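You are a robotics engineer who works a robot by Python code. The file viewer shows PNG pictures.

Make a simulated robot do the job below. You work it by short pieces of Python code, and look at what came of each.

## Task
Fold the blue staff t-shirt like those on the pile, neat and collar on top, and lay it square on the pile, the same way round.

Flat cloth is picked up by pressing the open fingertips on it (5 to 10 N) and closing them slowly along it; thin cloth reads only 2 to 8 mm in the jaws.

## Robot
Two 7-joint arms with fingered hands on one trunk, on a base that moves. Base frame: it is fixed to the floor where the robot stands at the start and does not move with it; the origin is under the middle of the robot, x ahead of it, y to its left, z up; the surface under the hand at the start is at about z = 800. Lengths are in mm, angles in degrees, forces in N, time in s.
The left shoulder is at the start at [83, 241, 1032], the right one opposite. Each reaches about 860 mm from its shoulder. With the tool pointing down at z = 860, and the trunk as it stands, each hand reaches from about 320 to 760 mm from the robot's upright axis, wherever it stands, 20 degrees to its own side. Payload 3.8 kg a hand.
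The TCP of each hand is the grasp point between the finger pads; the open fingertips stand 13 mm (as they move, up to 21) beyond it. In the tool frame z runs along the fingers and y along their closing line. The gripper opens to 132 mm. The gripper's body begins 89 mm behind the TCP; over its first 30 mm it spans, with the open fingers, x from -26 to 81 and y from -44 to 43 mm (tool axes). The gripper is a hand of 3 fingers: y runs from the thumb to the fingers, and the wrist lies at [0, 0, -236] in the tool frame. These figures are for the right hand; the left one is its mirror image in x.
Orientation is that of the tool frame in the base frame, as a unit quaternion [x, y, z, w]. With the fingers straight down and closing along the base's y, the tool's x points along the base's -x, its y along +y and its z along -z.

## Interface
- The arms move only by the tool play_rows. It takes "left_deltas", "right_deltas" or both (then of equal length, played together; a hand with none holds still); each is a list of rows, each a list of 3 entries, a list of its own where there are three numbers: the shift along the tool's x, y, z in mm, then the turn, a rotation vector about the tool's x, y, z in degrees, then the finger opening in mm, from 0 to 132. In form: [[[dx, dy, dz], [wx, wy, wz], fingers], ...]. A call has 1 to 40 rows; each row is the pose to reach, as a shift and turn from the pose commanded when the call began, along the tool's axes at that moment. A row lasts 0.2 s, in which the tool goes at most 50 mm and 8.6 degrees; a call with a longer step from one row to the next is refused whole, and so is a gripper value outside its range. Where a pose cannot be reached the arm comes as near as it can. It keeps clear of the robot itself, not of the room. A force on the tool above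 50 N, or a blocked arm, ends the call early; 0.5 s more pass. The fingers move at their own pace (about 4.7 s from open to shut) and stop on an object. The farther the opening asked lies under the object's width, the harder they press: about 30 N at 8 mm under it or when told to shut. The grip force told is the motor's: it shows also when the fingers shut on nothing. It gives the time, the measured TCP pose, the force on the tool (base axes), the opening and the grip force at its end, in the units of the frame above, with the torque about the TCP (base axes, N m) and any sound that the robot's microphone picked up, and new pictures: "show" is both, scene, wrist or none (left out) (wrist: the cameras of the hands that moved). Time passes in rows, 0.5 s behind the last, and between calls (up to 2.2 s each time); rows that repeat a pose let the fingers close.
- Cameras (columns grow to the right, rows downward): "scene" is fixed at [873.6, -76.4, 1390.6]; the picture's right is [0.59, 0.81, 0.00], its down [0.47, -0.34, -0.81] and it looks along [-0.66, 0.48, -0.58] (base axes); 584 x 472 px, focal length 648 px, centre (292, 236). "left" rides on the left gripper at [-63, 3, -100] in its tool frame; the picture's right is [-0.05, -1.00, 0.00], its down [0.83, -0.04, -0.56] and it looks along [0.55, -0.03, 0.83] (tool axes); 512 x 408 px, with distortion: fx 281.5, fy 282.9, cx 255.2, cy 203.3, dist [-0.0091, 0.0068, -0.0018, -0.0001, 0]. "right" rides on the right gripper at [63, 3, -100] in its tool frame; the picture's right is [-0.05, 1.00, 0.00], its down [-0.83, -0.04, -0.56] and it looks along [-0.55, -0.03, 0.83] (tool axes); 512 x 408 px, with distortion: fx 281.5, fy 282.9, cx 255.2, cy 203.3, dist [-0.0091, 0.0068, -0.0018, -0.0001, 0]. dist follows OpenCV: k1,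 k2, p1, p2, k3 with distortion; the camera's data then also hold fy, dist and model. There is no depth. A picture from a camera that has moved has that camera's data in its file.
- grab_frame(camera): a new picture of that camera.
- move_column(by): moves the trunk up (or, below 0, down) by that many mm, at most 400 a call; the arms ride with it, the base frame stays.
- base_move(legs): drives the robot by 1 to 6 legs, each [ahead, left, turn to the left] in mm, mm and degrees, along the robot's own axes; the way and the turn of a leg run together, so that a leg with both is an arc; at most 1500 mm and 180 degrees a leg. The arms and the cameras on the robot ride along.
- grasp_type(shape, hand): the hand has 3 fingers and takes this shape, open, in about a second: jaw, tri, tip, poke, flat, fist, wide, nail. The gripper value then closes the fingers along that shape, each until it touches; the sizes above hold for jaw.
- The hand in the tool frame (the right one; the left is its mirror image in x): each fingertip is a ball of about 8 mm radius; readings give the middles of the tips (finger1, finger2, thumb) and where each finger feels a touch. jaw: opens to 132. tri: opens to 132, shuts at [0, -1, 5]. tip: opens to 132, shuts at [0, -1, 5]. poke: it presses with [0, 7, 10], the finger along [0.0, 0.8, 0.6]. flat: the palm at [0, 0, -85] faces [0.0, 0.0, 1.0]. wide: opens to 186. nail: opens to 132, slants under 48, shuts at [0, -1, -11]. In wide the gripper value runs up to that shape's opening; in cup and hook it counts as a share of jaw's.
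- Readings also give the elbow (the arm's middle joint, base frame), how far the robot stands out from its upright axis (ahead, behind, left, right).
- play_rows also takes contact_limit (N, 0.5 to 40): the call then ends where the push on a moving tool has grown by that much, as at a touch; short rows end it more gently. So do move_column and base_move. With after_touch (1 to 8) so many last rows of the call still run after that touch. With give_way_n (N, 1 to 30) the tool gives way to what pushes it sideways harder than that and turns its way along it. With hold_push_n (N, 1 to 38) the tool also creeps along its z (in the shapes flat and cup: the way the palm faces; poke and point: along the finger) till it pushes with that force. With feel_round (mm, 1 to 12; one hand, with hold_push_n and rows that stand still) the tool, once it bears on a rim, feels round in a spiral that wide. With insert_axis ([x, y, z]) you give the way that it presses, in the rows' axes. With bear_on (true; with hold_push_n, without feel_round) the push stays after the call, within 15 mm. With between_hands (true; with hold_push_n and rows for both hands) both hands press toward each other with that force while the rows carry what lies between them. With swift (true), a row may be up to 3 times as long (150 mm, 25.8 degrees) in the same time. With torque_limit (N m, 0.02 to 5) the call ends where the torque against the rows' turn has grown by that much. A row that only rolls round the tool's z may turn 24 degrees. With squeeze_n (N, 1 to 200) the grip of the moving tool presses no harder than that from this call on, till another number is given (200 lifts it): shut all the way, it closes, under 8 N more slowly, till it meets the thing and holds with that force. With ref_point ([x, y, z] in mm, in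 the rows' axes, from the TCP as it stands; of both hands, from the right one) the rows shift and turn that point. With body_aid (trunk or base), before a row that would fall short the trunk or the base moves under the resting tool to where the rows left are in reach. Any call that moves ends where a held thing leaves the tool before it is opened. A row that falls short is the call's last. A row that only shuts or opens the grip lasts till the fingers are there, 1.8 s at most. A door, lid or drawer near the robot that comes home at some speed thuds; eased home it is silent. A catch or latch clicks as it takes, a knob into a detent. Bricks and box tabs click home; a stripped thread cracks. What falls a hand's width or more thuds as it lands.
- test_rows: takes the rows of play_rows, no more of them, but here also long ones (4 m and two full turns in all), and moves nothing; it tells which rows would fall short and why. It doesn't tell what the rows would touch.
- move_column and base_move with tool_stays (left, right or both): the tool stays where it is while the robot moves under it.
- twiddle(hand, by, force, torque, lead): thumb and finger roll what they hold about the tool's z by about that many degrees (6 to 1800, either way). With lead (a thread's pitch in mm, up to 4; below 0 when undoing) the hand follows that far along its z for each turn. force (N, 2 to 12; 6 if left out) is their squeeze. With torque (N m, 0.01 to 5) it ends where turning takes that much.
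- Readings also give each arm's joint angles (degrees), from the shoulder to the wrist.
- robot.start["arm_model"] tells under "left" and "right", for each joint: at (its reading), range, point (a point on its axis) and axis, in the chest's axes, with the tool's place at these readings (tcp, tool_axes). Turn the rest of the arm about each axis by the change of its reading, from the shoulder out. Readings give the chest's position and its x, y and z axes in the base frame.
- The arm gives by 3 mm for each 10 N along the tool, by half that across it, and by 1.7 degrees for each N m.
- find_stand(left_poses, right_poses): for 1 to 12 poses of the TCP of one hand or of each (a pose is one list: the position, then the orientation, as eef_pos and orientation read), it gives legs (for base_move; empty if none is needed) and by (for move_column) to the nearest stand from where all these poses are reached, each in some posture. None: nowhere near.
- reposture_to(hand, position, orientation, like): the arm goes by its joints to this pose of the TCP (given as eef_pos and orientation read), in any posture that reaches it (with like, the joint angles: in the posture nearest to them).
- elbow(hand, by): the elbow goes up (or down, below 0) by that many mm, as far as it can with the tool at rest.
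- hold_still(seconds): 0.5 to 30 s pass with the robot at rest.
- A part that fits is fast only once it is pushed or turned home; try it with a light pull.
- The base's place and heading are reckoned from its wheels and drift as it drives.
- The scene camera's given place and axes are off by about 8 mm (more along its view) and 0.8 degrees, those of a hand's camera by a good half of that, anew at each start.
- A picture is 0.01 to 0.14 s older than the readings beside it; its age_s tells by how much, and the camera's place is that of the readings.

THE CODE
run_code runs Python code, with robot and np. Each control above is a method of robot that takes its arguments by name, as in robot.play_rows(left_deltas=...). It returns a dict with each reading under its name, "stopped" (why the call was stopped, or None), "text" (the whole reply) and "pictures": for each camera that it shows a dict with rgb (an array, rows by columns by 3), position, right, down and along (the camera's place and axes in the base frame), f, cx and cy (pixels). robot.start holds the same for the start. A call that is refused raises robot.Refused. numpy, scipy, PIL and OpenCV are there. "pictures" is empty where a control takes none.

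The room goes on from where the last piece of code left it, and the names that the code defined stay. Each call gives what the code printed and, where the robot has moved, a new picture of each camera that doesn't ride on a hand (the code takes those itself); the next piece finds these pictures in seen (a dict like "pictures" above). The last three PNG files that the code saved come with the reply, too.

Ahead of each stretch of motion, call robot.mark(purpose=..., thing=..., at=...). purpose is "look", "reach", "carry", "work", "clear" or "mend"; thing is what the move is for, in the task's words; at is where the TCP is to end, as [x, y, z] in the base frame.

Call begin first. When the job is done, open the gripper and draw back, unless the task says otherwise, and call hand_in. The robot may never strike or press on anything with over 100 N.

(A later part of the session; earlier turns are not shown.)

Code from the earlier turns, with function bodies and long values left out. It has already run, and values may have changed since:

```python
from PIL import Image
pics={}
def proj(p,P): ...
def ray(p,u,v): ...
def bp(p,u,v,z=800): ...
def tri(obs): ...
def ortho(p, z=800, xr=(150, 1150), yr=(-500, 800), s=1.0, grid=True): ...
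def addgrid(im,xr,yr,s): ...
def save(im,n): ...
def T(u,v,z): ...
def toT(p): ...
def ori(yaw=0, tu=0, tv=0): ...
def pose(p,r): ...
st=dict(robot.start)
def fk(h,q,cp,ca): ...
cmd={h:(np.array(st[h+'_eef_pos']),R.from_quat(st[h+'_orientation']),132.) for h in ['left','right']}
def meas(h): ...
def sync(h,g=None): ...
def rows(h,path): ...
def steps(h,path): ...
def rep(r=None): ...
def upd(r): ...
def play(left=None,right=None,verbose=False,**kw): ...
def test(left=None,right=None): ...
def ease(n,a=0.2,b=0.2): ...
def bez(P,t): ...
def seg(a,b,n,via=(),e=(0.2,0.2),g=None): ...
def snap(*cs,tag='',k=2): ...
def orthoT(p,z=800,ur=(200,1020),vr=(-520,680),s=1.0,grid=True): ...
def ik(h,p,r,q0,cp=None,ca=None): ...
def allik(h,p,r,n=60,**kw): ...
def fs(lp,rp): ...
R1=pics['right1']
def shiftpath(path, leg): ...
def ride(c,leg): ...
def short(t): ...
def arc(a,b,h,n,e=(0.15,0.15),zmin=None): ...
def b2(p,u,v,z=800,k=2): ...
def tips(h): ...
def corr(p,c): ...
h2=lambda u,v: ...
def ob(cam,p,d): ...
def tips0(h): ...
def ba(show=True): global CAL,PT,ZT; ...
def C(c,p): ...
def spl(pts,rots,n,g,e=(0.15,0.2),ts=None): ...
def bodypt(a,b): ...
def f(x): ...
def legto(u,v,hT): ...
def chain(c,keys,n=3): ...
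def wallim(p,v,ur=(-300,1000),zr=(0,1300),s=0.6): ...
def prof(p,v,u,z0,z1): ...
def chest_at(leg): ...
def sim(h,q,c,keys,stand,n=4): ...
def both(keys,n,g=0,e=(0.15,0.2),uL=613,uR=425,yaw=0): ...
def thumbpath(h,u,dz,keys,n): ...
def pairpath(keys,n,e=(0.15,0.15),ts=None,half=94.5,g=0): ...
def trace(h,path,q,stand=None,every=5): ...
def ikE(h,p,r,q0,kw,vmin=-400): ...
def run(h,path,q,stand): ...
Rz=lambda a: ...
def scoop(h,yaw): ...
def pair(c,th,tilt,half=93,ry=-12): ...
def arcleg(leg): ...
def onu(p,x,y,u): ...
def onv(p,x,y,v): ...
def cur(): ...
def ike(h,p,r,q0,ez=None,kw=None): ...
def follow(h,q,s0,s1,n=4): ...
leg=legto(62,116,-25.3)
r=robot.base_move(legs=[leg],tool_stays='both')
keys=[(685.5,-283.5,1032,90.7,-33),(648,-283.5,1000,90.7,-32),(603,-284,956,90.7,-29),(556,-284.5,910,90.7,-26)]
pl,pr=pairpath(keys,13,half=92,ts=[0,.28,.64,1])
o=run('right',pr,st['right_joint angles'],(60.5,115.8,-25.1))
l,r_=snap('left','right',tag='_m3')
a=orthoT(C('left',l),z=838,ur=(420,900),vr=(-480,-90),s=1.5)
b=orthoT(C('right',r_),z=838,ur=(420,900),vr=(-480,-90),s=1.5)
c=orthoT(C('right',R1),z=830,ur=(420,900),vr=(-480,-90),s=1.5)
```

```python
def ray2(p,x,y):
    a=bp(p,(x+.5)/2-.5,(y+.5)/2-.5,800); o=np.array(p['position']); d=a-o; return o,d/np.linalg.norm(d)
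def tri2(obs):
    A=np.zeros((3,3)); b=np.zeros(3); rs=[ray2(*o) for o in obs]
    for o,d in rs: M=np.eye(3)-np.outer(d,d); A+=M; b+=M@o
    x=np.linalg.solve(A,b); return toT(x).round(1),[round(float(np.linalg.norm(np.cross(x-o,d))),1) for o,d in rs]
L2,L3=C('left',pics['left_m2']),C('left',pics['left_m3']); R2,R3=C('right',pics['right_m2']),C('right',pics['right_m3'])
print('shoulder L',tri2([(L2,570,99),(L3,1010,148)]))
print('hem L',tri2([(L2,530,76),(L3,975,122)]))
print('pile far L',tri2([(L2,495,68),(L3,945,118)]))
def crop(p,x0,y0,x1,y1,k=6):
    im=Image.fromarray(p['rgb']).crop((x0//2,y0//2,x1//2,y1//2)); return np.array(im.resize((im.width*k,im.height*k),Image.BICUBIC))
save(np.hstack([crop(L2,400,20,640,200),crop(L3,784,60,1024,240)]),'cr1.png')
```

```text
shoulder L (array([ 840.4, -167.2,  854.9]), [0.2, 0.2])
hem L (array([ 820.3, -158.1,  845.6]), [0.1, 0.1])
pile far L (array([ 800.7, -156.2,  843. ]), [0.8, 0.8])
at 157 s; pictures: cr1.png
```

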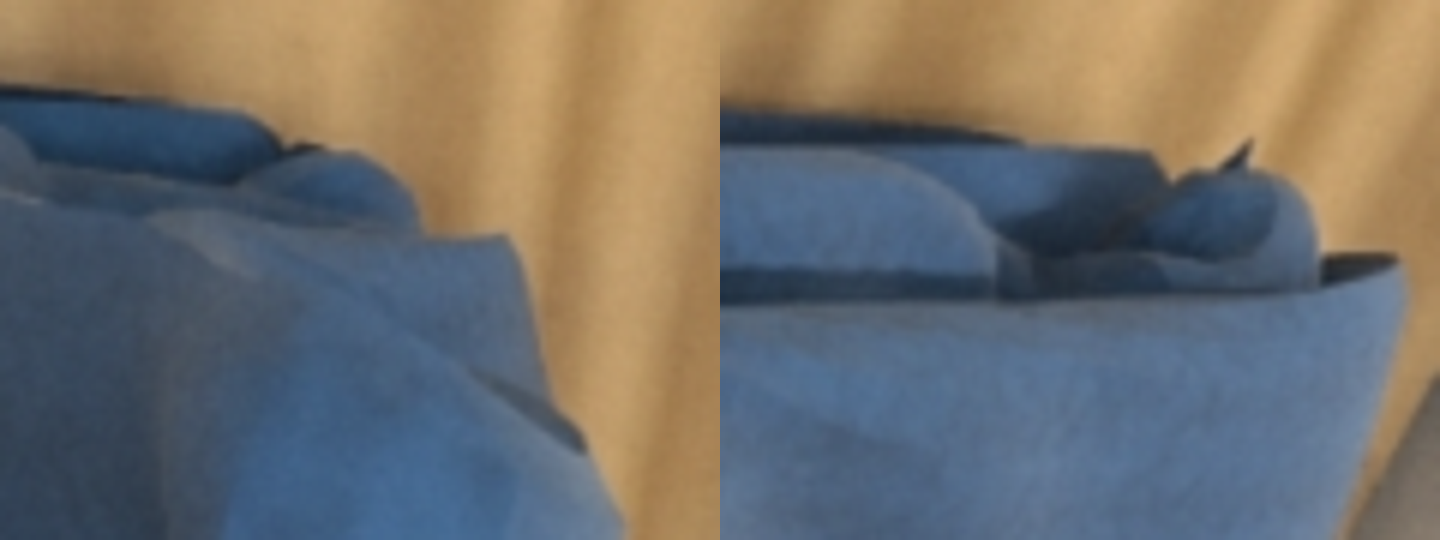

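```python
print('text left end',tri2([(L3,410,243),(R3,665,668)]))
print('text right end',tri2([(L3,418,638),(R3,596,248)]))
print('hem corner',tri2([(L2,385,58),(L3,870,125)]))
for z in (825,835,845):
    print(z,'logo R2',b2(R2,945,325,z),b2(R2,940,405,z),'R edge R2',b2(R2,660,80,z),b2(R2,960,10,z),'R edge R3',b2(R3,440,135,z),b2(R3,900,10,z))
save(np.vstack([crop(L3,440,60,1024,260,6),crop(R3,0,100,584,320,6)]),'cr2.png')
```

```text
text left end (array([ 558.8, -192. ,  838.1]), [2.8, 2.8])
text right end (array([ 557.8, -383.1,  840.9]), [0.8, 0.8])
hem corner (array([ 740.3, -155.8,  849.9]), [2.9, 2.9])
825 logo R2 [ 607.6 -304.9  825. ] [ 605.1 -265.8  825. ] R edge R2 [ 723.6 -421.8  825. ] [ 616.4 -420.7  825. ] R edge R3 [ 609.1 -420.   825. ] [ 487.4 -422.3  825. ]
835 logo R2 [ 608. -309.  835.] [ 605.6 -271.3  835. ] R edge R2 [ 719.9 -421.8  835. ] [ 616.6 -420.8  835. ] R edge R3 [ 602.6 -420.3  835. ] [ 488.1 -422.4  835. ]
845 logo R2 [ 608.4 -313.2  845. ] [ 606.1 -276.8  845. ] R edge R2 [ 716.3 -421.8  845. ] [ 616.7 -420.8  845. ] R edge R3 [ 596.1 -420.5  845. ] [ 488.8 -422.6  845. ]
at 157 s; pictures: cr2.png
```

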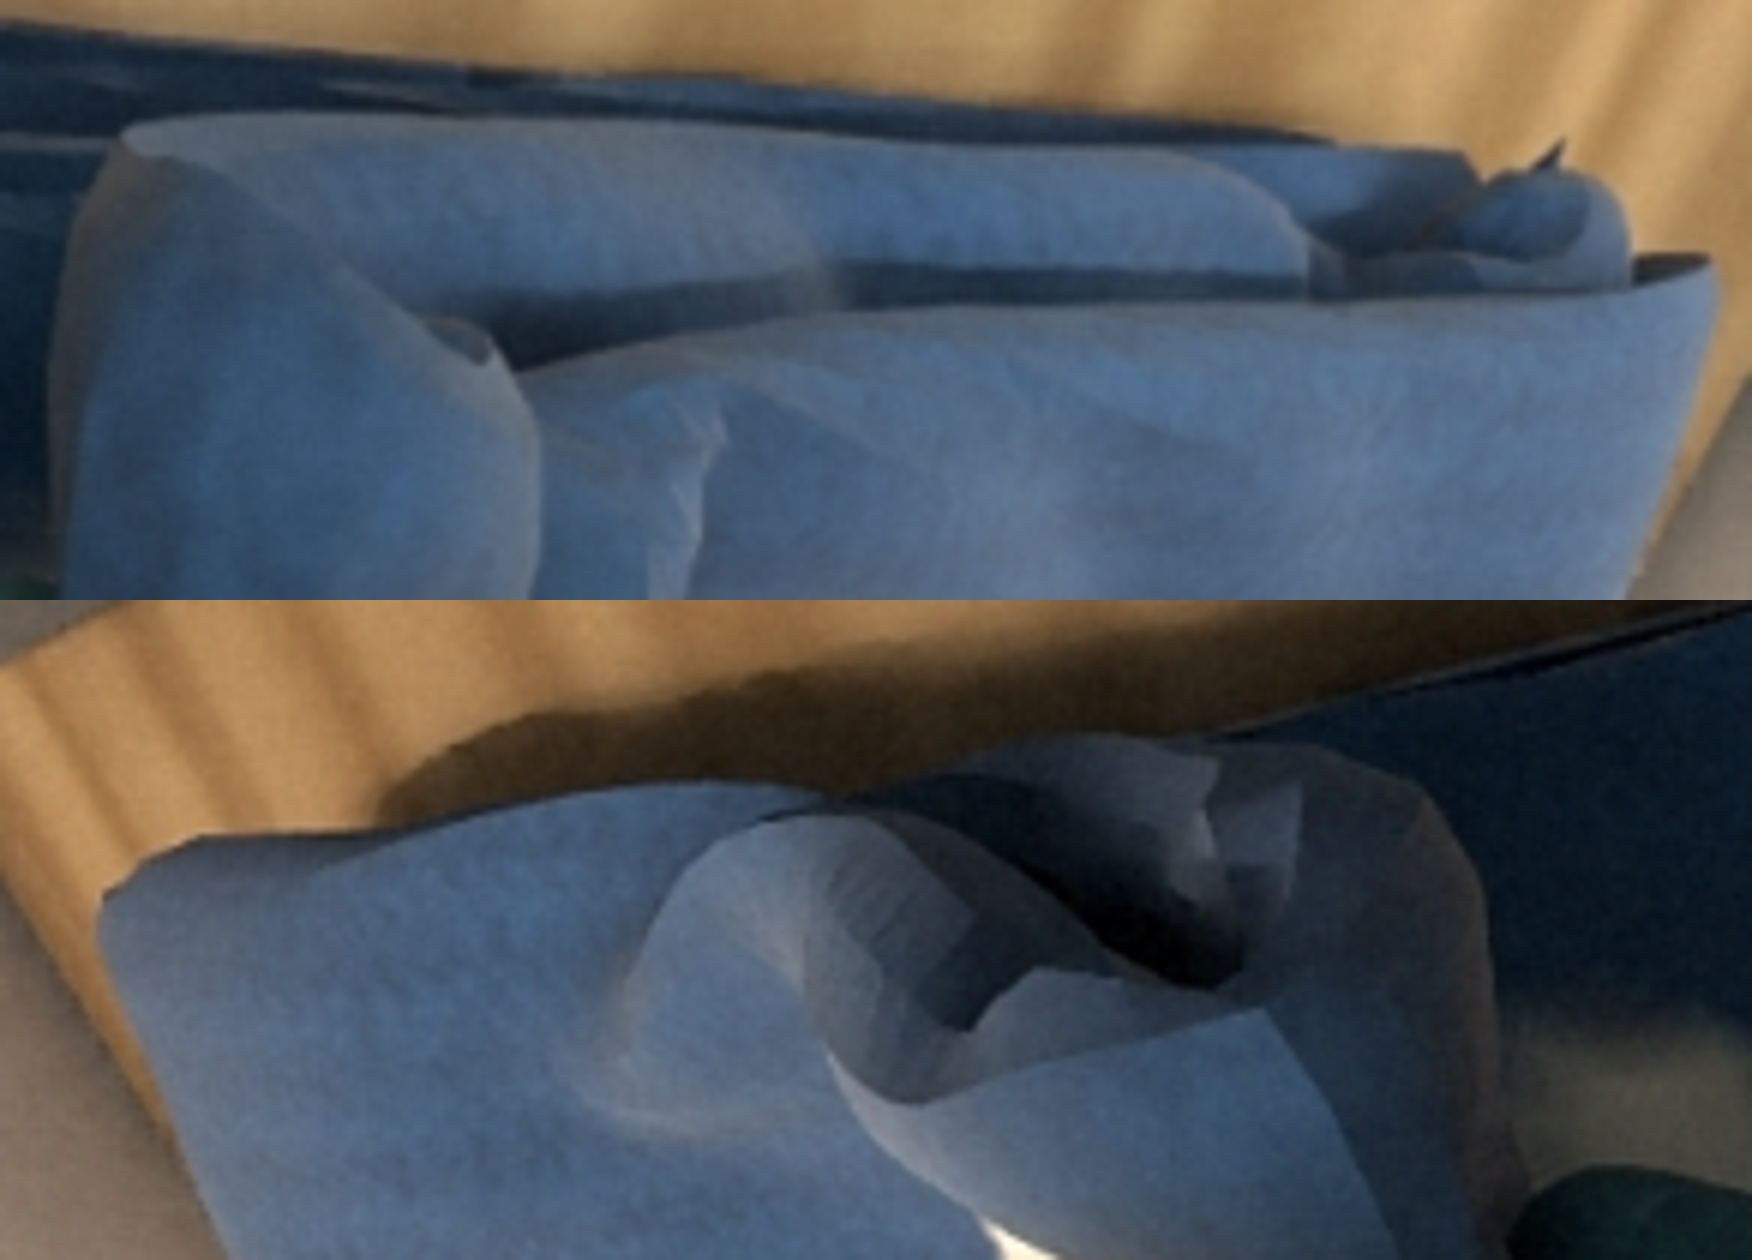

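```python
keys=[(556,-284,910,90.7,-26),(534,-283.5,888,90.7,-25.5),(510,-283,868,90.7,-25)]
pl,pr=pairpath(keys,7,half=92.5,e=(0.2,0.35))
o=run('right',pr,st['right_joint angles'],(60.5,115.8,-25.1)); print([x[2].round() for x in o[::3]])
robot.mark(purpose='carry',thing='blue staff t-shirt',at=[float(x) for x in pr[-1][0]])
play(left=pl,right=pr)
print(toT(st['right_elbow']),toT(st['left_elbow']))
l,r_=snap('left','right',tag='_m4')
```

```text
[array([ 163., -409., 1170.]), array([ 145., -418., 1164.]), array([ 133., -423., 1161.])]
stopped: None clock 159.2
left T [ 508.7 -190.2  867.7] zdir [ 0.42  0.01 -0.91] ydir [-0.91 -0.01 -0.42] F [0.7, -1.3, 0.4] w 8.0 g 20.2 q [98.2, 10.2, -73.0, 71.1, -124.7, 95.0, 105.6]
right T [ 511.  -374.5  868.1] zdir [ 0.41 -0.08 -0.91] ydir [-0.89  0.17 -0.42] F [0.5, 1.8, -0.4] w 8.6 g 20.3 q [89.9, 68.4, -81.5, 93.3, 76.0, -54.1, -142.7]
[ 132.82422369 -422.31307771 1160.1       ] [ 459.65896769  101.80512472 1098.        ]
at 160 s; pictures: scene, left_m4.png, right_m4.png
```

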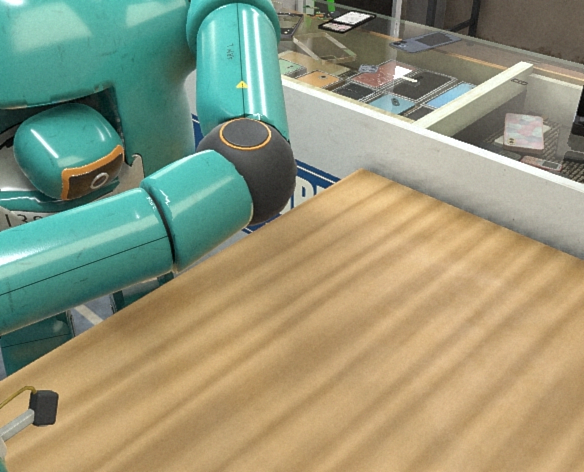

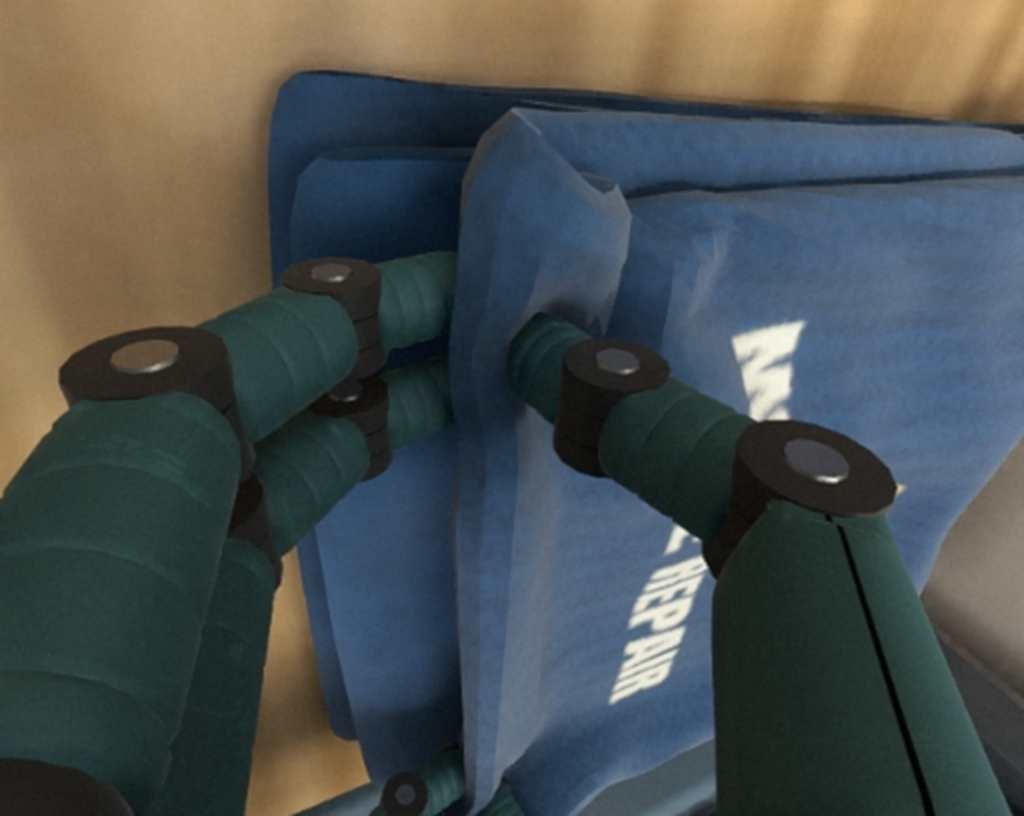

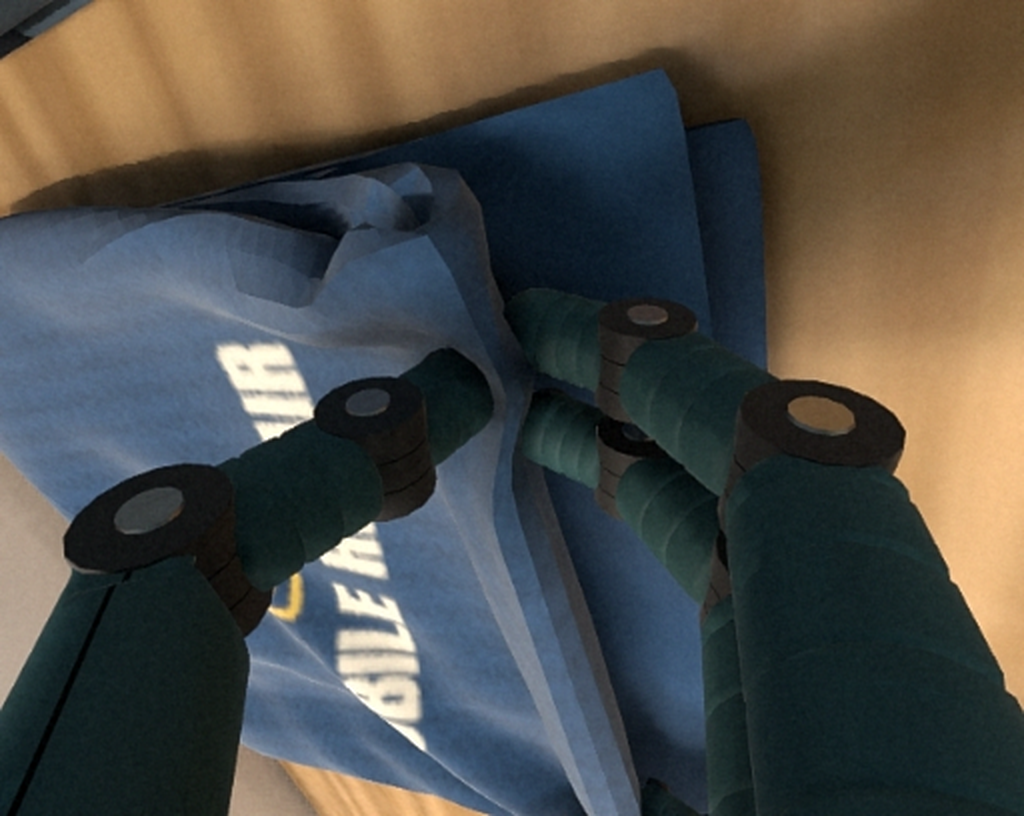

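```python
L4,R4=C('left',l),C('right',r_)
print('R bottom',tri2([(L4,611,704),(R4,288,343)]))
print('R top',tri2([(L4,664,686),(R4,218,347)]))
for z in (850,856,862): print(z,'M',b2(L4,733,338,z),b2(L4,803,322,z))
for z in (830,839): print(z,'near L',b2(L4,297,180,z),b2(L4,370,778,z),'near R',b2(R4,678,95,z),'side L',b2(L4,330,158,z),'side R',b2(R4,640,74,z))
print('crease corners',b2(L4,515,110,868),b2(R4,430,237,880),b2(R4,420,165,860))
print('crease ridge',tri2([(L4,480,700),(R4,515,400)]))
a=orthoT(L4,z=856,ur=(420,900),vr=(-480,-90),s=1.5)
b=orthoT(R4,z=856,ur=(420,900),vr=(-480,-90),s=1.5)
c=orthoT(C('right',R1),z=839,ur=(420,900),vr=(-480,-90),s=1.5)
save(np.hstack([a,b,c]),'o_m4.png')
```

```text
R bottom (array([ 577.5, -382.6,  860.9]), [3.7, 3.7])
R top (array([ 605.1, -382.6,  862.9]), [4.7, 4.7])
850 M [ 598.5 -208.9  850. ] [ 629.1 -208.   850. ]
856 M [ 591.1 -204.7  856. ] [ 619.9 -203.9  856. ]
862 M [ 583.6 -200.5  862. ] [ 610.7 -199.8  862. ]
830 near L [ 480.3 -163.8  830. ] [ 476.2 -428.4  830. ] near R [ 478.3 -417.4  830. ] side L [ 487.3 -159.8  830. ] side R [ 484.9 -422.3  830. ]
839 near L [ 479.2 -161.7  839. ] [ 475.4 -407.6  839. ] near R [ 476.6 -417.9  839. ] side L [ 485.7 -158.   839. ] side R [ 482.8 -422.5  839. ]
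crease corners [ 509.9 -145.6  868. ] [ 506.9 -408.6  880. ] [ 518.8 -417.2  860. ]
crease ridge (array([ 520. , -360.6,  848.4]), [1.3, 1.3])
at 160 s; pictures: o_m4.png
```

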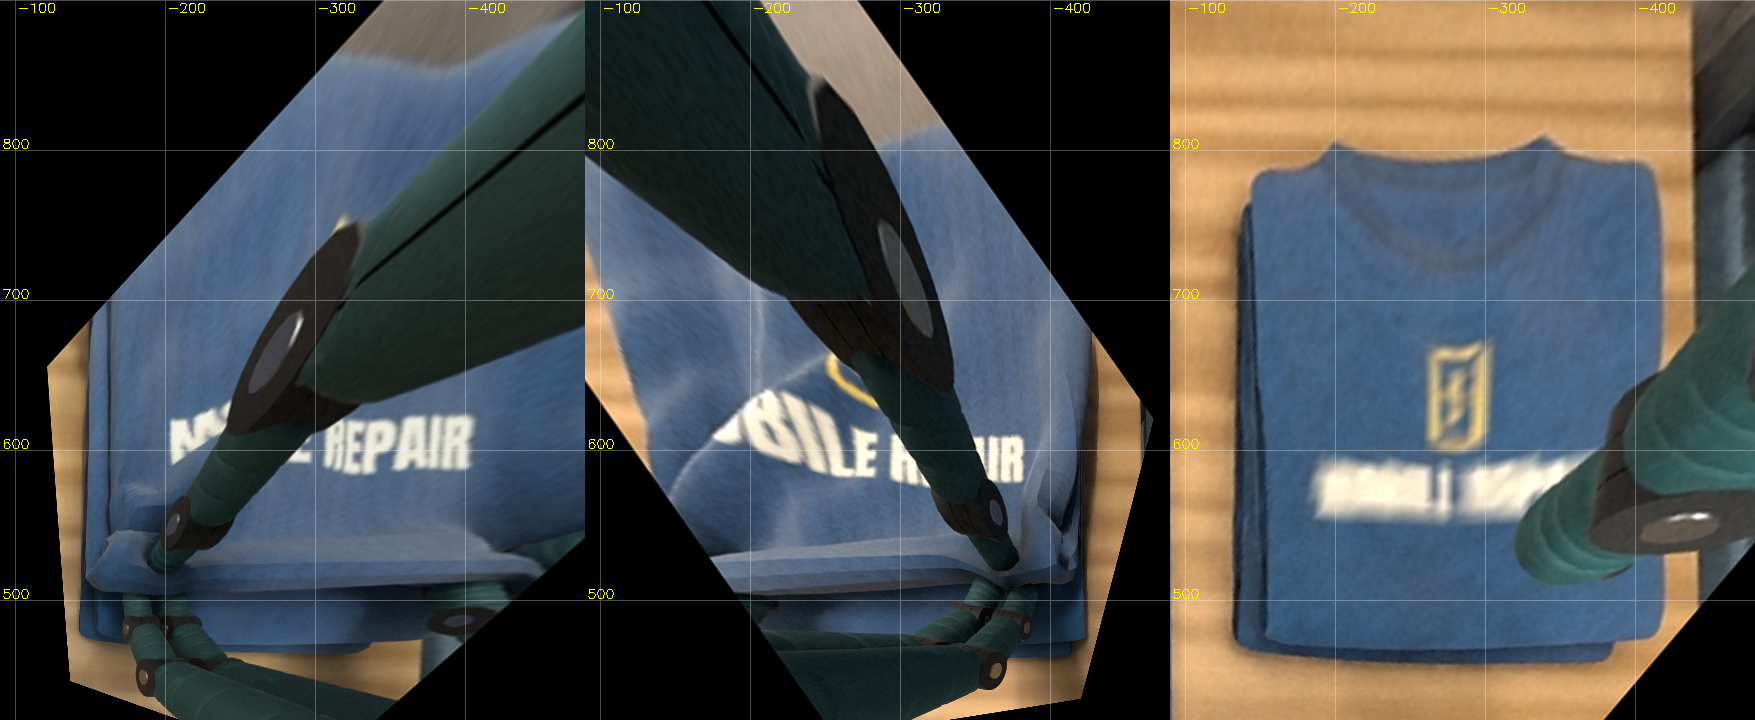

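```python
keys=[(510,-282.5,868,90.7,-25),(501,-281.5,865,91.0,-23.5),(492.5,-280.5,861,91.3,-22)]
pl,pr=pairpath(keys,5,half=92.5,e=(0.3,0.35))
o=run('right',pr,st['right_joint angles'],(60.5,115.8,-25.1)); print([x[2].round() for x in o[::2]])
robot.mark(purpose='carry',thing='blue staff t-shirt',at=[float(x) for x in pr[-1][0]])
play(left=pl,right=pr)
print(toT(st['right_elbow']))
l,r_=snap('left','right',tag='_m5')
L5,R5=C('left',l),C('right',r_)
```

```text
[array([ 132., -423., 1160.]), array([ 129., -424., 1161.]), array([ 128., -425., 1161.])]
stopped: None clock 161.6
left T [ 490.6 -187.6  861.6] zdir [ 0.38  0.01 -0.93] ydir [-0.93 -0.02 -0.38] F [1.7, -1.3, 1.9] w 8.0 g 20.2 q [97.1, 10.0, -72.1, 72.7, -123.3, 95.7, 107.4]
right T [ 494.3 -372.1  860.9] zdir [ 0.37 -0.07 -0.93] ydir [-0.91  0.18 -0.37] F [0.1, 1.6, 0.1] w 8.6 g 19.9 q [89.5, 69.3, -81.7, 94.6, 78.0, -55.9, -143.6]
[ 128.33352124 -424.37307564 1161.        ]
at 162 s; pictures: scene, left_m5.png, right_m5.png
```

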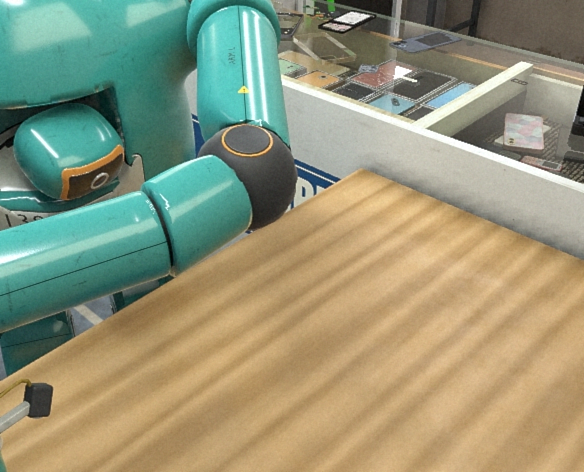

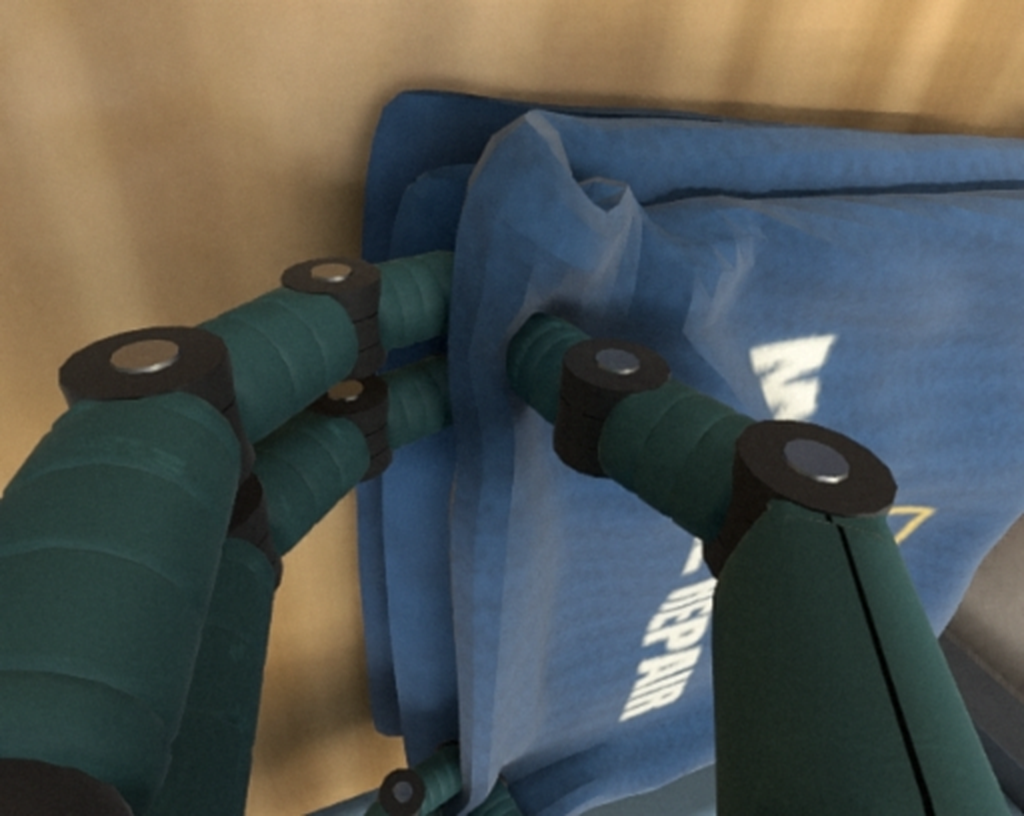

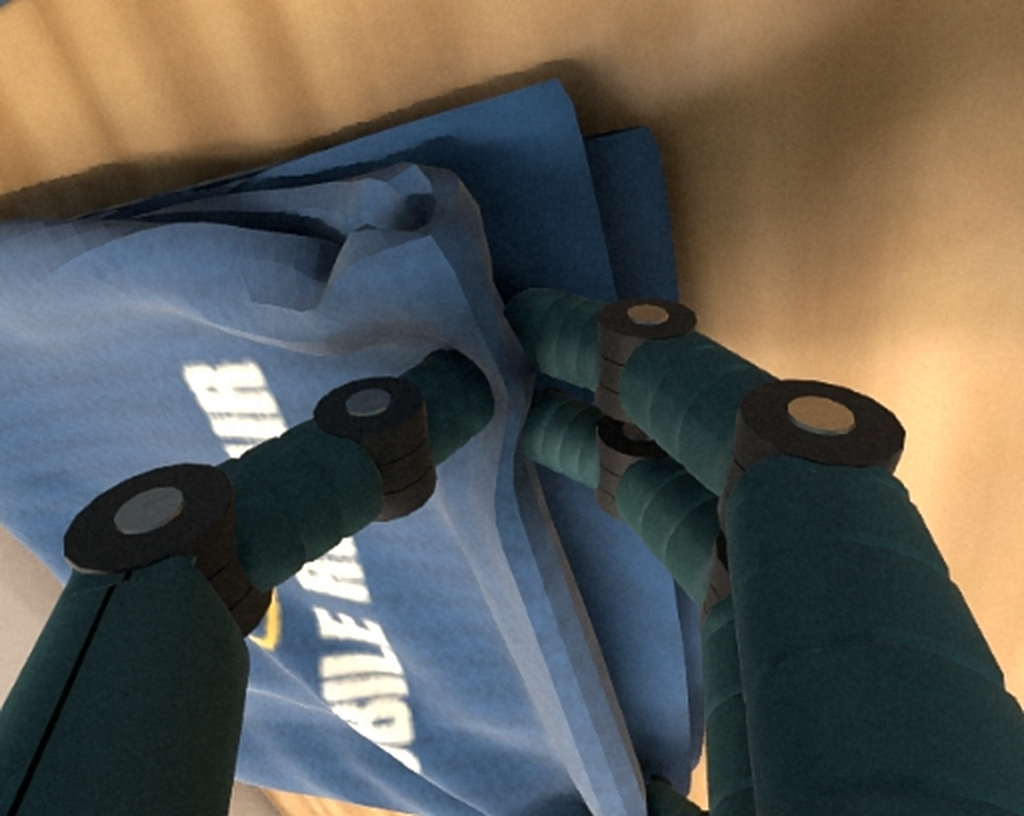

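```python
print('R bottom',tri2([(L5,620,722),(R5,258,360)]))
print('R top',tri2([(L5,675,702),(R5,183,366)]))
for z in (856,862): print(z,'M',b2(L5,750,349,z),b2(L5,835,336,z),'logo top',b2(L5,932,508,z))
for z in (830,839): print(z,'near L',b2(L5,402,200,z),'near R',b2(R5,572,103,z),'side L',b2(L5,440,168,z),'side R',b2(R5,540,84,z))
print('thumb etc',[toT(t).round(1) for t in tips('left')],[toT(t).round(1) for t in tips('right')])
# ridge position from the two views: intersect planes
def plane(p,a,b):
    o,d1=ray2(p,*a); _,d2=ray2(p,*b); n=np.cross(d1,d2); return o,n/np.linalg.norm(n)
for z in (870,878,886): print(z,b2(L5,478,600,z),b2(L5,478,700,z),b2(R5,555,620,z),b2(R5,590,740,z))
```

```text
R bottom (array([ 561.1, -380.1,  860.2]), [3.4, 3.4])
R top (array([ 589.6, -379.5,  861.1]), [3.9, 3.9])
856 M [ 568.2 -199.1  856. ] [ 600.9 -199.3  856. ] logo top [ 730.4 -308.4  856. ]
862 M [ 560.9 -194.9  862. ] [ 591.6 -195.1  862. ] logo top [ 713.  -297.5  862. ]
830 near L [ 480.3 -165.   830. ] near R [ 478.4 -417.8  830. ] side L [ 488.6 -158.6  830. ] side R [ 484.1 -422.2  830. ]
839 near L [ 478.1 -162.6  839. ] near R [ 475.7 -418.1  839. ] side L [ 485.8 -156.6  839. ] side R [ 480.9 -422.3  839. ]
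thumb etc [array([ 482.2, -176. ,  853.2]), array([ 481.7, -199.7,  851.9]), array([ 499.4, -187.2,  862.3])] [array([ 483.5, -381.9,  852.2]), array([ 487.7, -358.4,  851.3]), array([ 499.9, -373.5,  861.9])]
870 [ 487.4 -252.4  870. ] [ 489.9 -301.7  870. ] [ 489.3 -316.1  870. ] [ 488.9 -266.9  870. ]
878 [ 483.9 -240.7  878. ] [ 486.1 -285.2  878. ] [ 484.6 -327.1  878. ] [ 484.2 -282.9  878. ]
886 [ 480.3 -229.1  886. ] [ 482.4 -268.8  886. ] [ 479.8 -338.   886. ] [ 479.5 -298.9  886. ]
at 162 s; pictures: none, as the robot has not moved
```

```python
keys=[(492.5,-280.5,861,91.3,-22),(478,-280.5,862,91.3,-17),(463,-280.5,863.5,91.3,-12)]
pl,pr=pairpath(keys,9,half=92.5,e=(0.25,0.15))
gs=[14,19,24,29,34,39,43,46,46]
pl=[(p,r,g) for (p,r,_),g in zip(pl,gs)]; pr=[(p,r,g) for (p,r,_),g in zip(pr,gs)]
o=run('right',pr,st['right_joint angles'],(60.5,115.8,-25.1)); print([x[2].round() for x in o[::2]])
robot.mark(purpose='clear',thing='blue staff t-shirt',at=[float(x) for x in pr[-1][0]])
play(left=pl,right=pr)
print(toT(st['right_elbow']))
l,r_=snap('left','right',tag='_m6')
L6,R6=C('left',l),C('right',r_)
```

```text
[array([ 128., -425., 1161.]), array([ 129., -424., 1163.]), array([ 130., -424., 1165.]), array([ 132., -423., 1167.]), array([ 133., -423., 1168.])]
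stopped: None clock 164.6
left T [ 460.2 -187.3  864.2] zdir [ 0.21  0.01 -0.98] ydir [-0.98 -0.02 -0.21] F [-0.1, 0.0, 0.4] w 45.4 g 0.1 q [95.6, 10.1, -67.1, 72.1, -116.2, 96.2, 105.1]
right T [ 465.3 -372.7  863.7] zdir [ 0.21 -0.04 -0.98] ydir [-0.96  0.18 -0.21] F [0.1, -0.3, -0.1] w 44.1 g 0.1 q [92.3, 69.1, -83.3, 92.0, 87.3, -64.0, -149.6]
[ 132.8438183  -422.21501624 1171.        ]
at 165 s; pictures: scene, left_m6.png, right_m6.png
```

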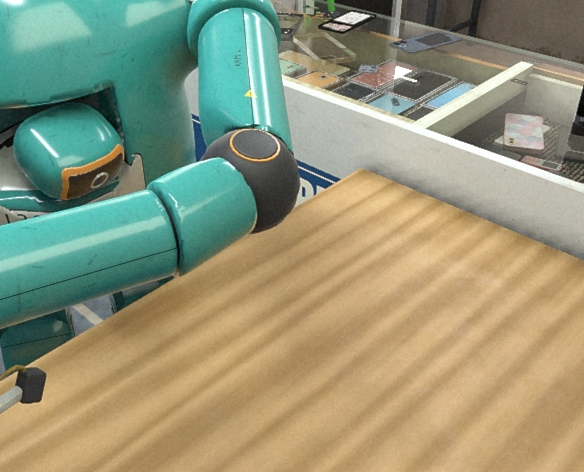

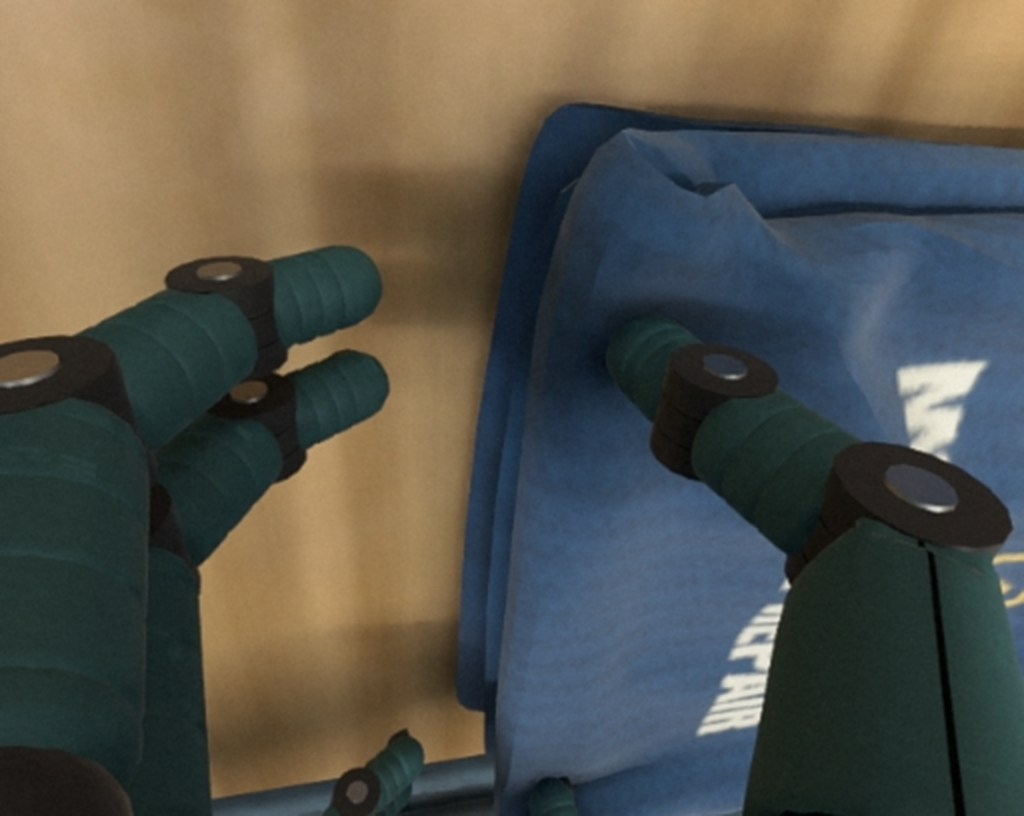

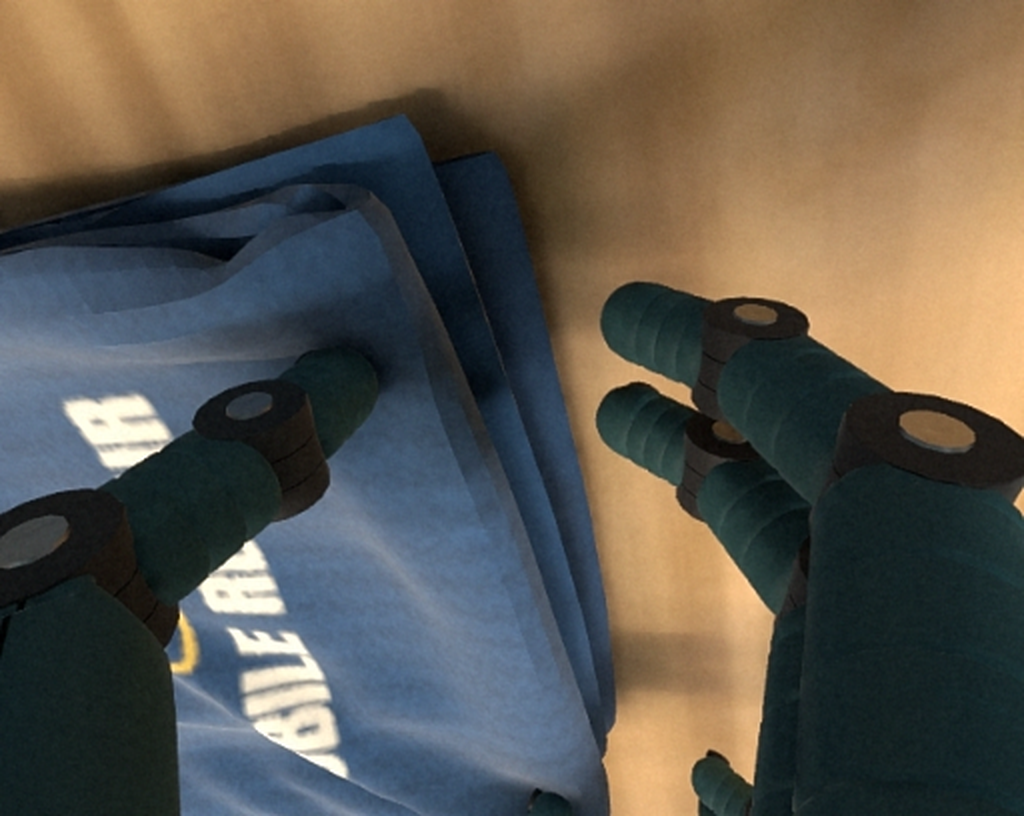

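```python
aL=cmd['left']; aR=cmd['right']
bL=(T(590,-140,1060),Rz(91)*ori(0,0,-18),110); bR=(T(595,-365,1060),Rz(79)*ori(0,0,-18),110)
pl=seg(aL,bL,12,via=[aL[0]+np.array([0,0,130])],e=(0.25,0.25)); pr=seg(aR,bR,12,via=[aR[0]+np.array([0,0,130])],e=(0.25,0.25))
gs=[46,50,56,62,68,74,80,86,92,98,104,110]
pl=[(p,r,g) for (p,r,_),g in zip(pl,gs)]; pr=[(p,r,g) for (p,r,_),g in zip(pr,gs)]
o=run('right',pr,st['right_joint angles'],(60.5,115.8,-25.1)); print([x[2].round() for x in o[::2]],o[-1][0].round(),max(x[1] for x in o))
o2=run('left',pl,st['left_joint angles'],(60.5,115.8,-25.1)); print(o2[-1][0].round(),max(x[1] for x in o2))
t=test(left=pl,right=pr)
```

```text
[array([ 133., -422., 1173.]), array([ 128., -423., 1189.]), array([ 135., -418., 1207.]), array([ 156., -406., 1220.]), array([ 191., -383., 1231.]), array([ 224., -356., 1236.])] [ 112.   52.  -77.   58.   95.  -81. -163.] 0.0022855613471760173
[ 111.   24.  -59.   66. -110.  106.   87.] 0.000727001543014645
L steps (np.float64(29.8), np.float64(0.7))
R steps (np.float64(28.8), np.float64(0.7))
every row is in reach
left fingertips at the last pose, as now bent (base frame): [[576.0, -16.0, 1046.0], [581.0, -39.0, 1046.0], [637.0, -15.0, 1066.0]]
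right fingertips at the last pose, as now bent (base frame): [[627.0, -253.0, 1046.0], [627.0, -229.0, 1046.0], [687.0, -241.0, 1066.0]]
at 165 s; pictures: scene
```

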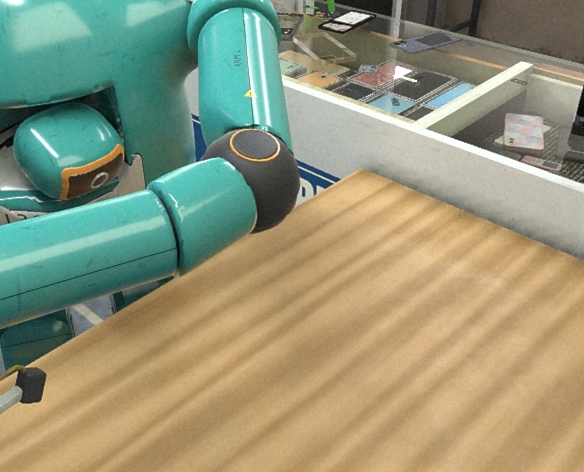

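```python
robot.mark(purpose='clear',thing='blue staff t-shirt',at=[float(x) for x in pr[-1][0]])
play(left=pl,right=pr)
print(toT(st['right_elbow']))
l,r_=snap('left','right',tag='_m7')
L7,R7=C('left',l),C('right',r_)
a=orthoT(L7,z=856,ur=(420,900),vr=(-480,-90),s=1.5)
b=orthoT(R7,z=856,ur=(420,900),vr=(-480,-90),s=1.5)
c=orthoT(C('right',R1),z=836,ur=(420,900),vr=(-480,-90),s=1.5)
save(np.hstack([a,b,c]),'o_m7.png')
```

```text
stopped: None clock 168.1
left T [ 590.3 -139.2 1060.2] zdir [ 0.31  0.   -0.95] ydir [-0.95 -0.02 -0.31] F [-0.4, 0.0, 0.3] w 109.0 g 0.1 q [116.0, 26.8, -68.3, 66.2, -100.8, 100.4, 88.4]
right T [ 594.6 -364.2 1060.3] zdir [ 0.3  -0.06 -0.95] ydir [-0.93  0.18 -0.31] F [0.0, -0.3, -0.2] w 107.1 g 0.0 q [111.8, 51.7, -76.4, 57.6, 94.6, -81.6, -163.1]
[ 228.5558463  -351.49855636 1235.        ]
at 168 s; pictures: scene, left_m7.png, right_m7.png, o_m7.png
```

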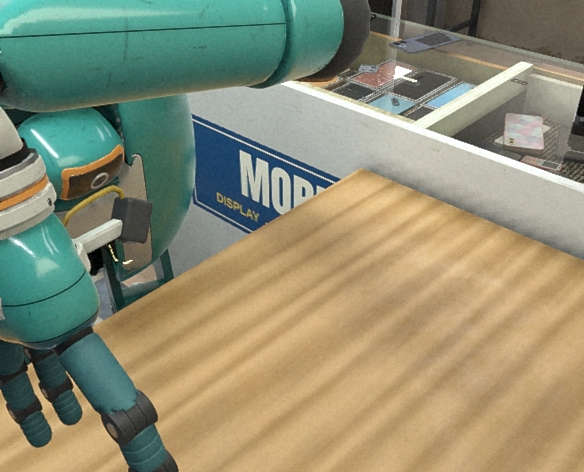

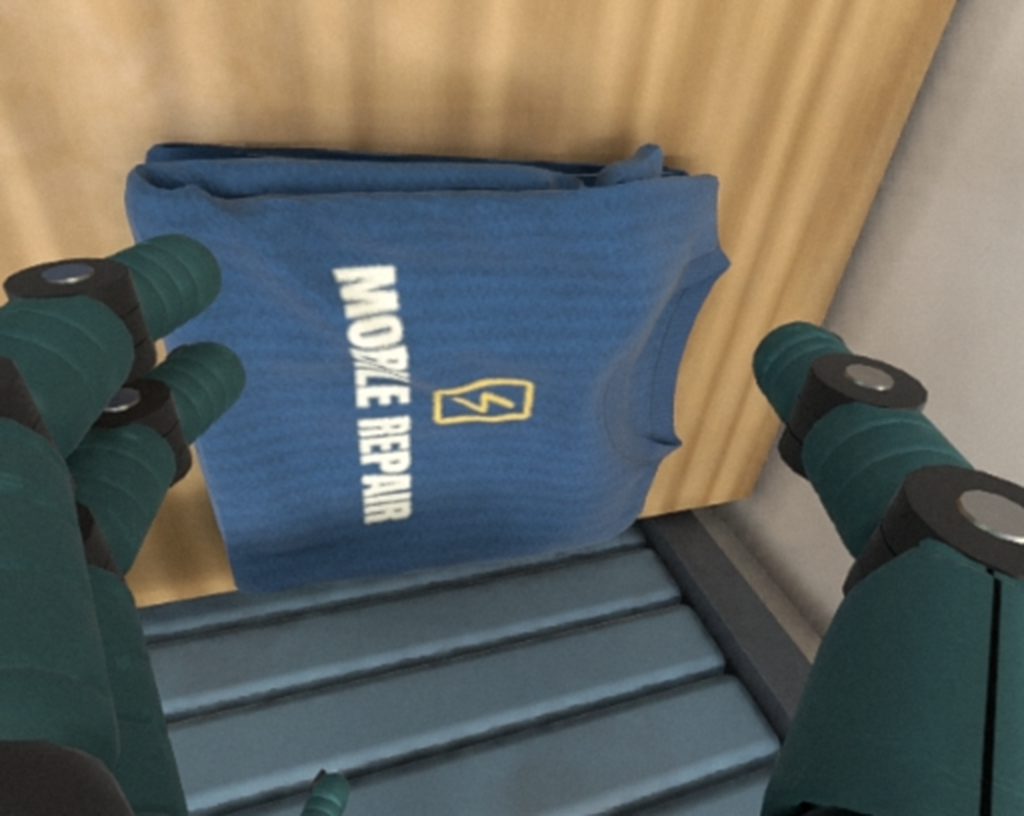

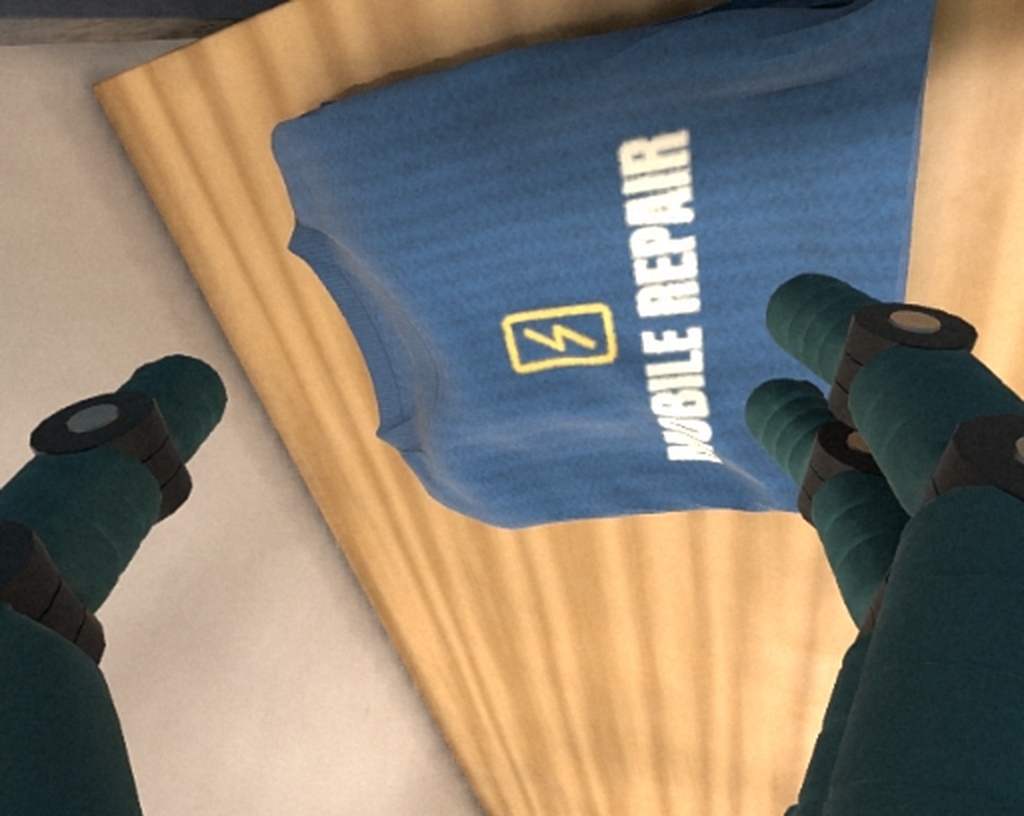

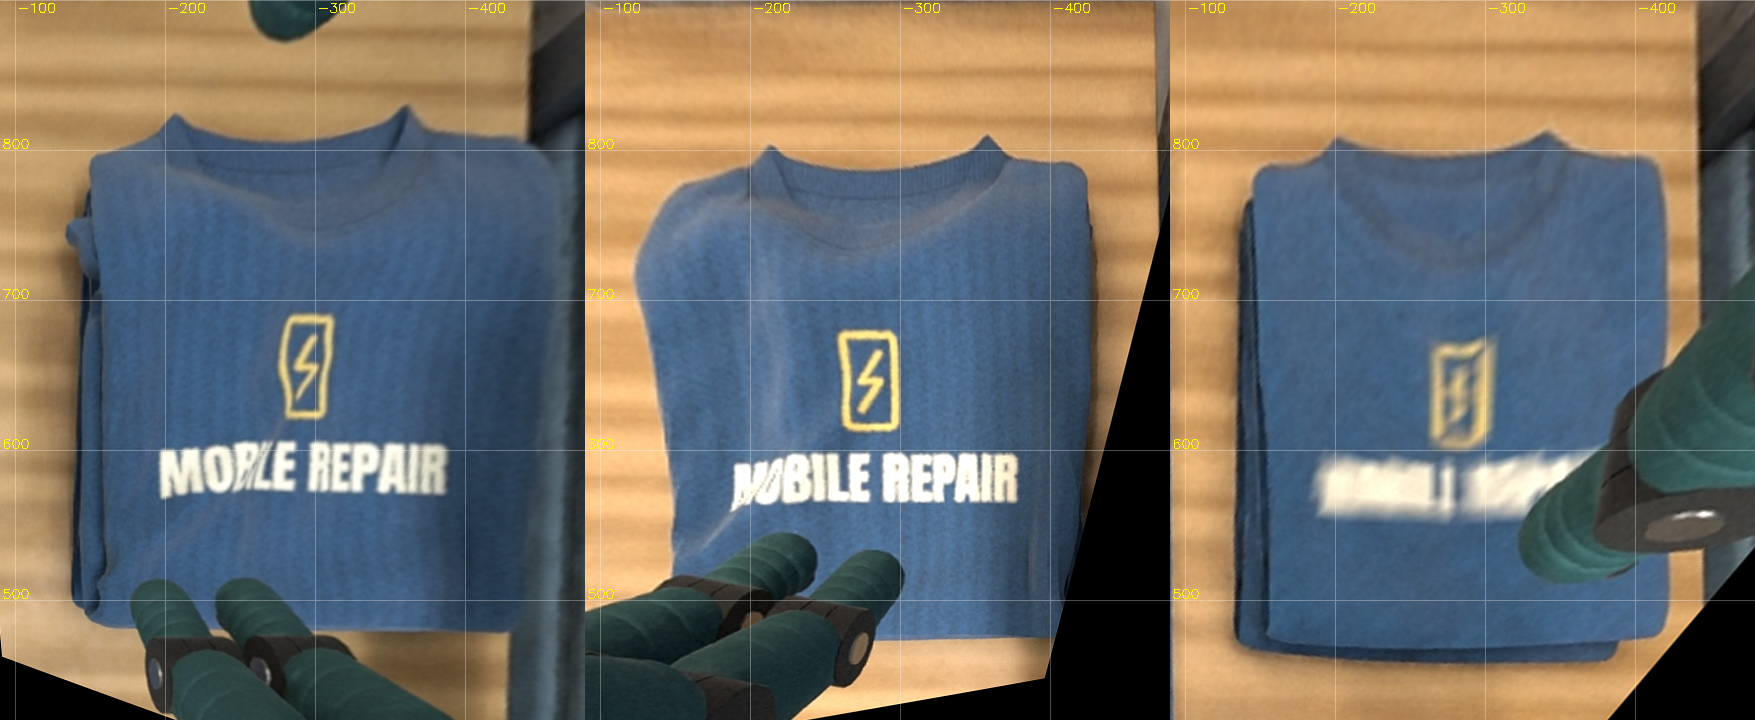

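```python
print('cams',toT(np.array(L7['position'])).round(),toT(np.array(R7['position'])).round())
for n,a,b in [('collar L',(729,264),(377,433)),('collar R',(682,443),(288,246)),('logo TL',(530,380),(515,372)),('logo TR',(530,418),(503,317)),('logo BL',(436,392),(615,360)),('logo BR',(436,423),(607,305)),('M bot',(333,269),(721,462)),('M top',(394,266),(668,460)),('R bot',(365,523),(688,130)),('R top',(410,520),(620,148))]:
    print(n,tri2([(L7,*a),(R7,*b)]))
save(crop(L7,520,110,780,300,12),'cr3.png')
print(list(pics.keys()))
```

```text
cams [ 558.  -83. 1154.] [ 549. -416. 1150.]
collar L (array([ 817.8, -206.9,  849.8]), [8.3, 8.3])
collar R (array([ 821.9, -357.4,  853.5]), [7.9, 7.9])
logo TL (array([ 675.5, -267.7,  873.7]), [3.9, 3.9])
logo TR (array([ 678.5, -300.8,  868.7]), [5.9, 5.9])
logo BL (array([ 615.5, -270.4,  871.6]), [4.1, 4.1])
logo BR (array([ 617.2, -299.8,  863.1]), [4.2, 4.2])
M bot (array([ 563.6, -193.8,  864.5]), [4.3, 4.3])
M top (array([ 594.6, -194. ,  863.2]), [4.4, 4.4])
R bot (array([ 567.9, -378.1,  863.6]), [3.0, 3.0])
R top (array([ 597.9, -377.3,  868.9]), [3.4, 3.4])
['scene', 'left', 'right', 'left1', 'right1', 'left2', 'right2', 'left3', 'left4', 'left5', 'left6', 'left7', 'left8', 'left9', 'right9', 'scene9', 'right10', 'right11', 'left12', 'right12', 'scene12', 'left13', 'right13', 'scene13', 'left14', 'right14', 'scene14', 'left15', 'right15', 'scene15', 'left16', 'right16', 'scene16', 'left17', 'right17', 'scene17', 'left18', 'right18', 'scene18', 'left19', 'right19', 'scene19', 'left20', 'right20', 'left21', 'right21', 'left22', 'right22', 'scene22', 'left23', 'right23', 'scene23', 'left24', 'right24', 'scene24', 'left25', 'right25', 'scene25', 'left26', 'right26', 'scene26', 'left27', 'right27', 'scene27', 'left28', 'right28',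 'scene28', 'left29', 'right29', 'left30', 'right30', 'left31', 'right31', 'scene31', 'left32', 'right32', 'scene32', 'left33', 'right33', 'scene33', 'left34', 'right34', 'scene34', 'left35', 'right35', 'scene35', 'left36', 'right36', 'scene36', 'left37', 'right37', 'scene37', 'left38', 'right38', 'scene38', 'left39', 'right39', 'scene39', 'left40', 'right40', 'scene40', 'left41', 'right41', 'scene41', 'left42', 'right42', 'scene42', 'left43', 'right43', 'scene43', 'left44', 'right44', 'scene44', 'left45', 'right45', 'left_m1', 'right_m1', 'left_m2', 'right_m2', 'left_m3', 'right_m3', 'left_m4', 'right_m4', 'left_m5', 'right_m5', 'left_m6', 'right_m6', 'left_m7', 'right_m7']
at 168 s; pictures: cr3.png
```

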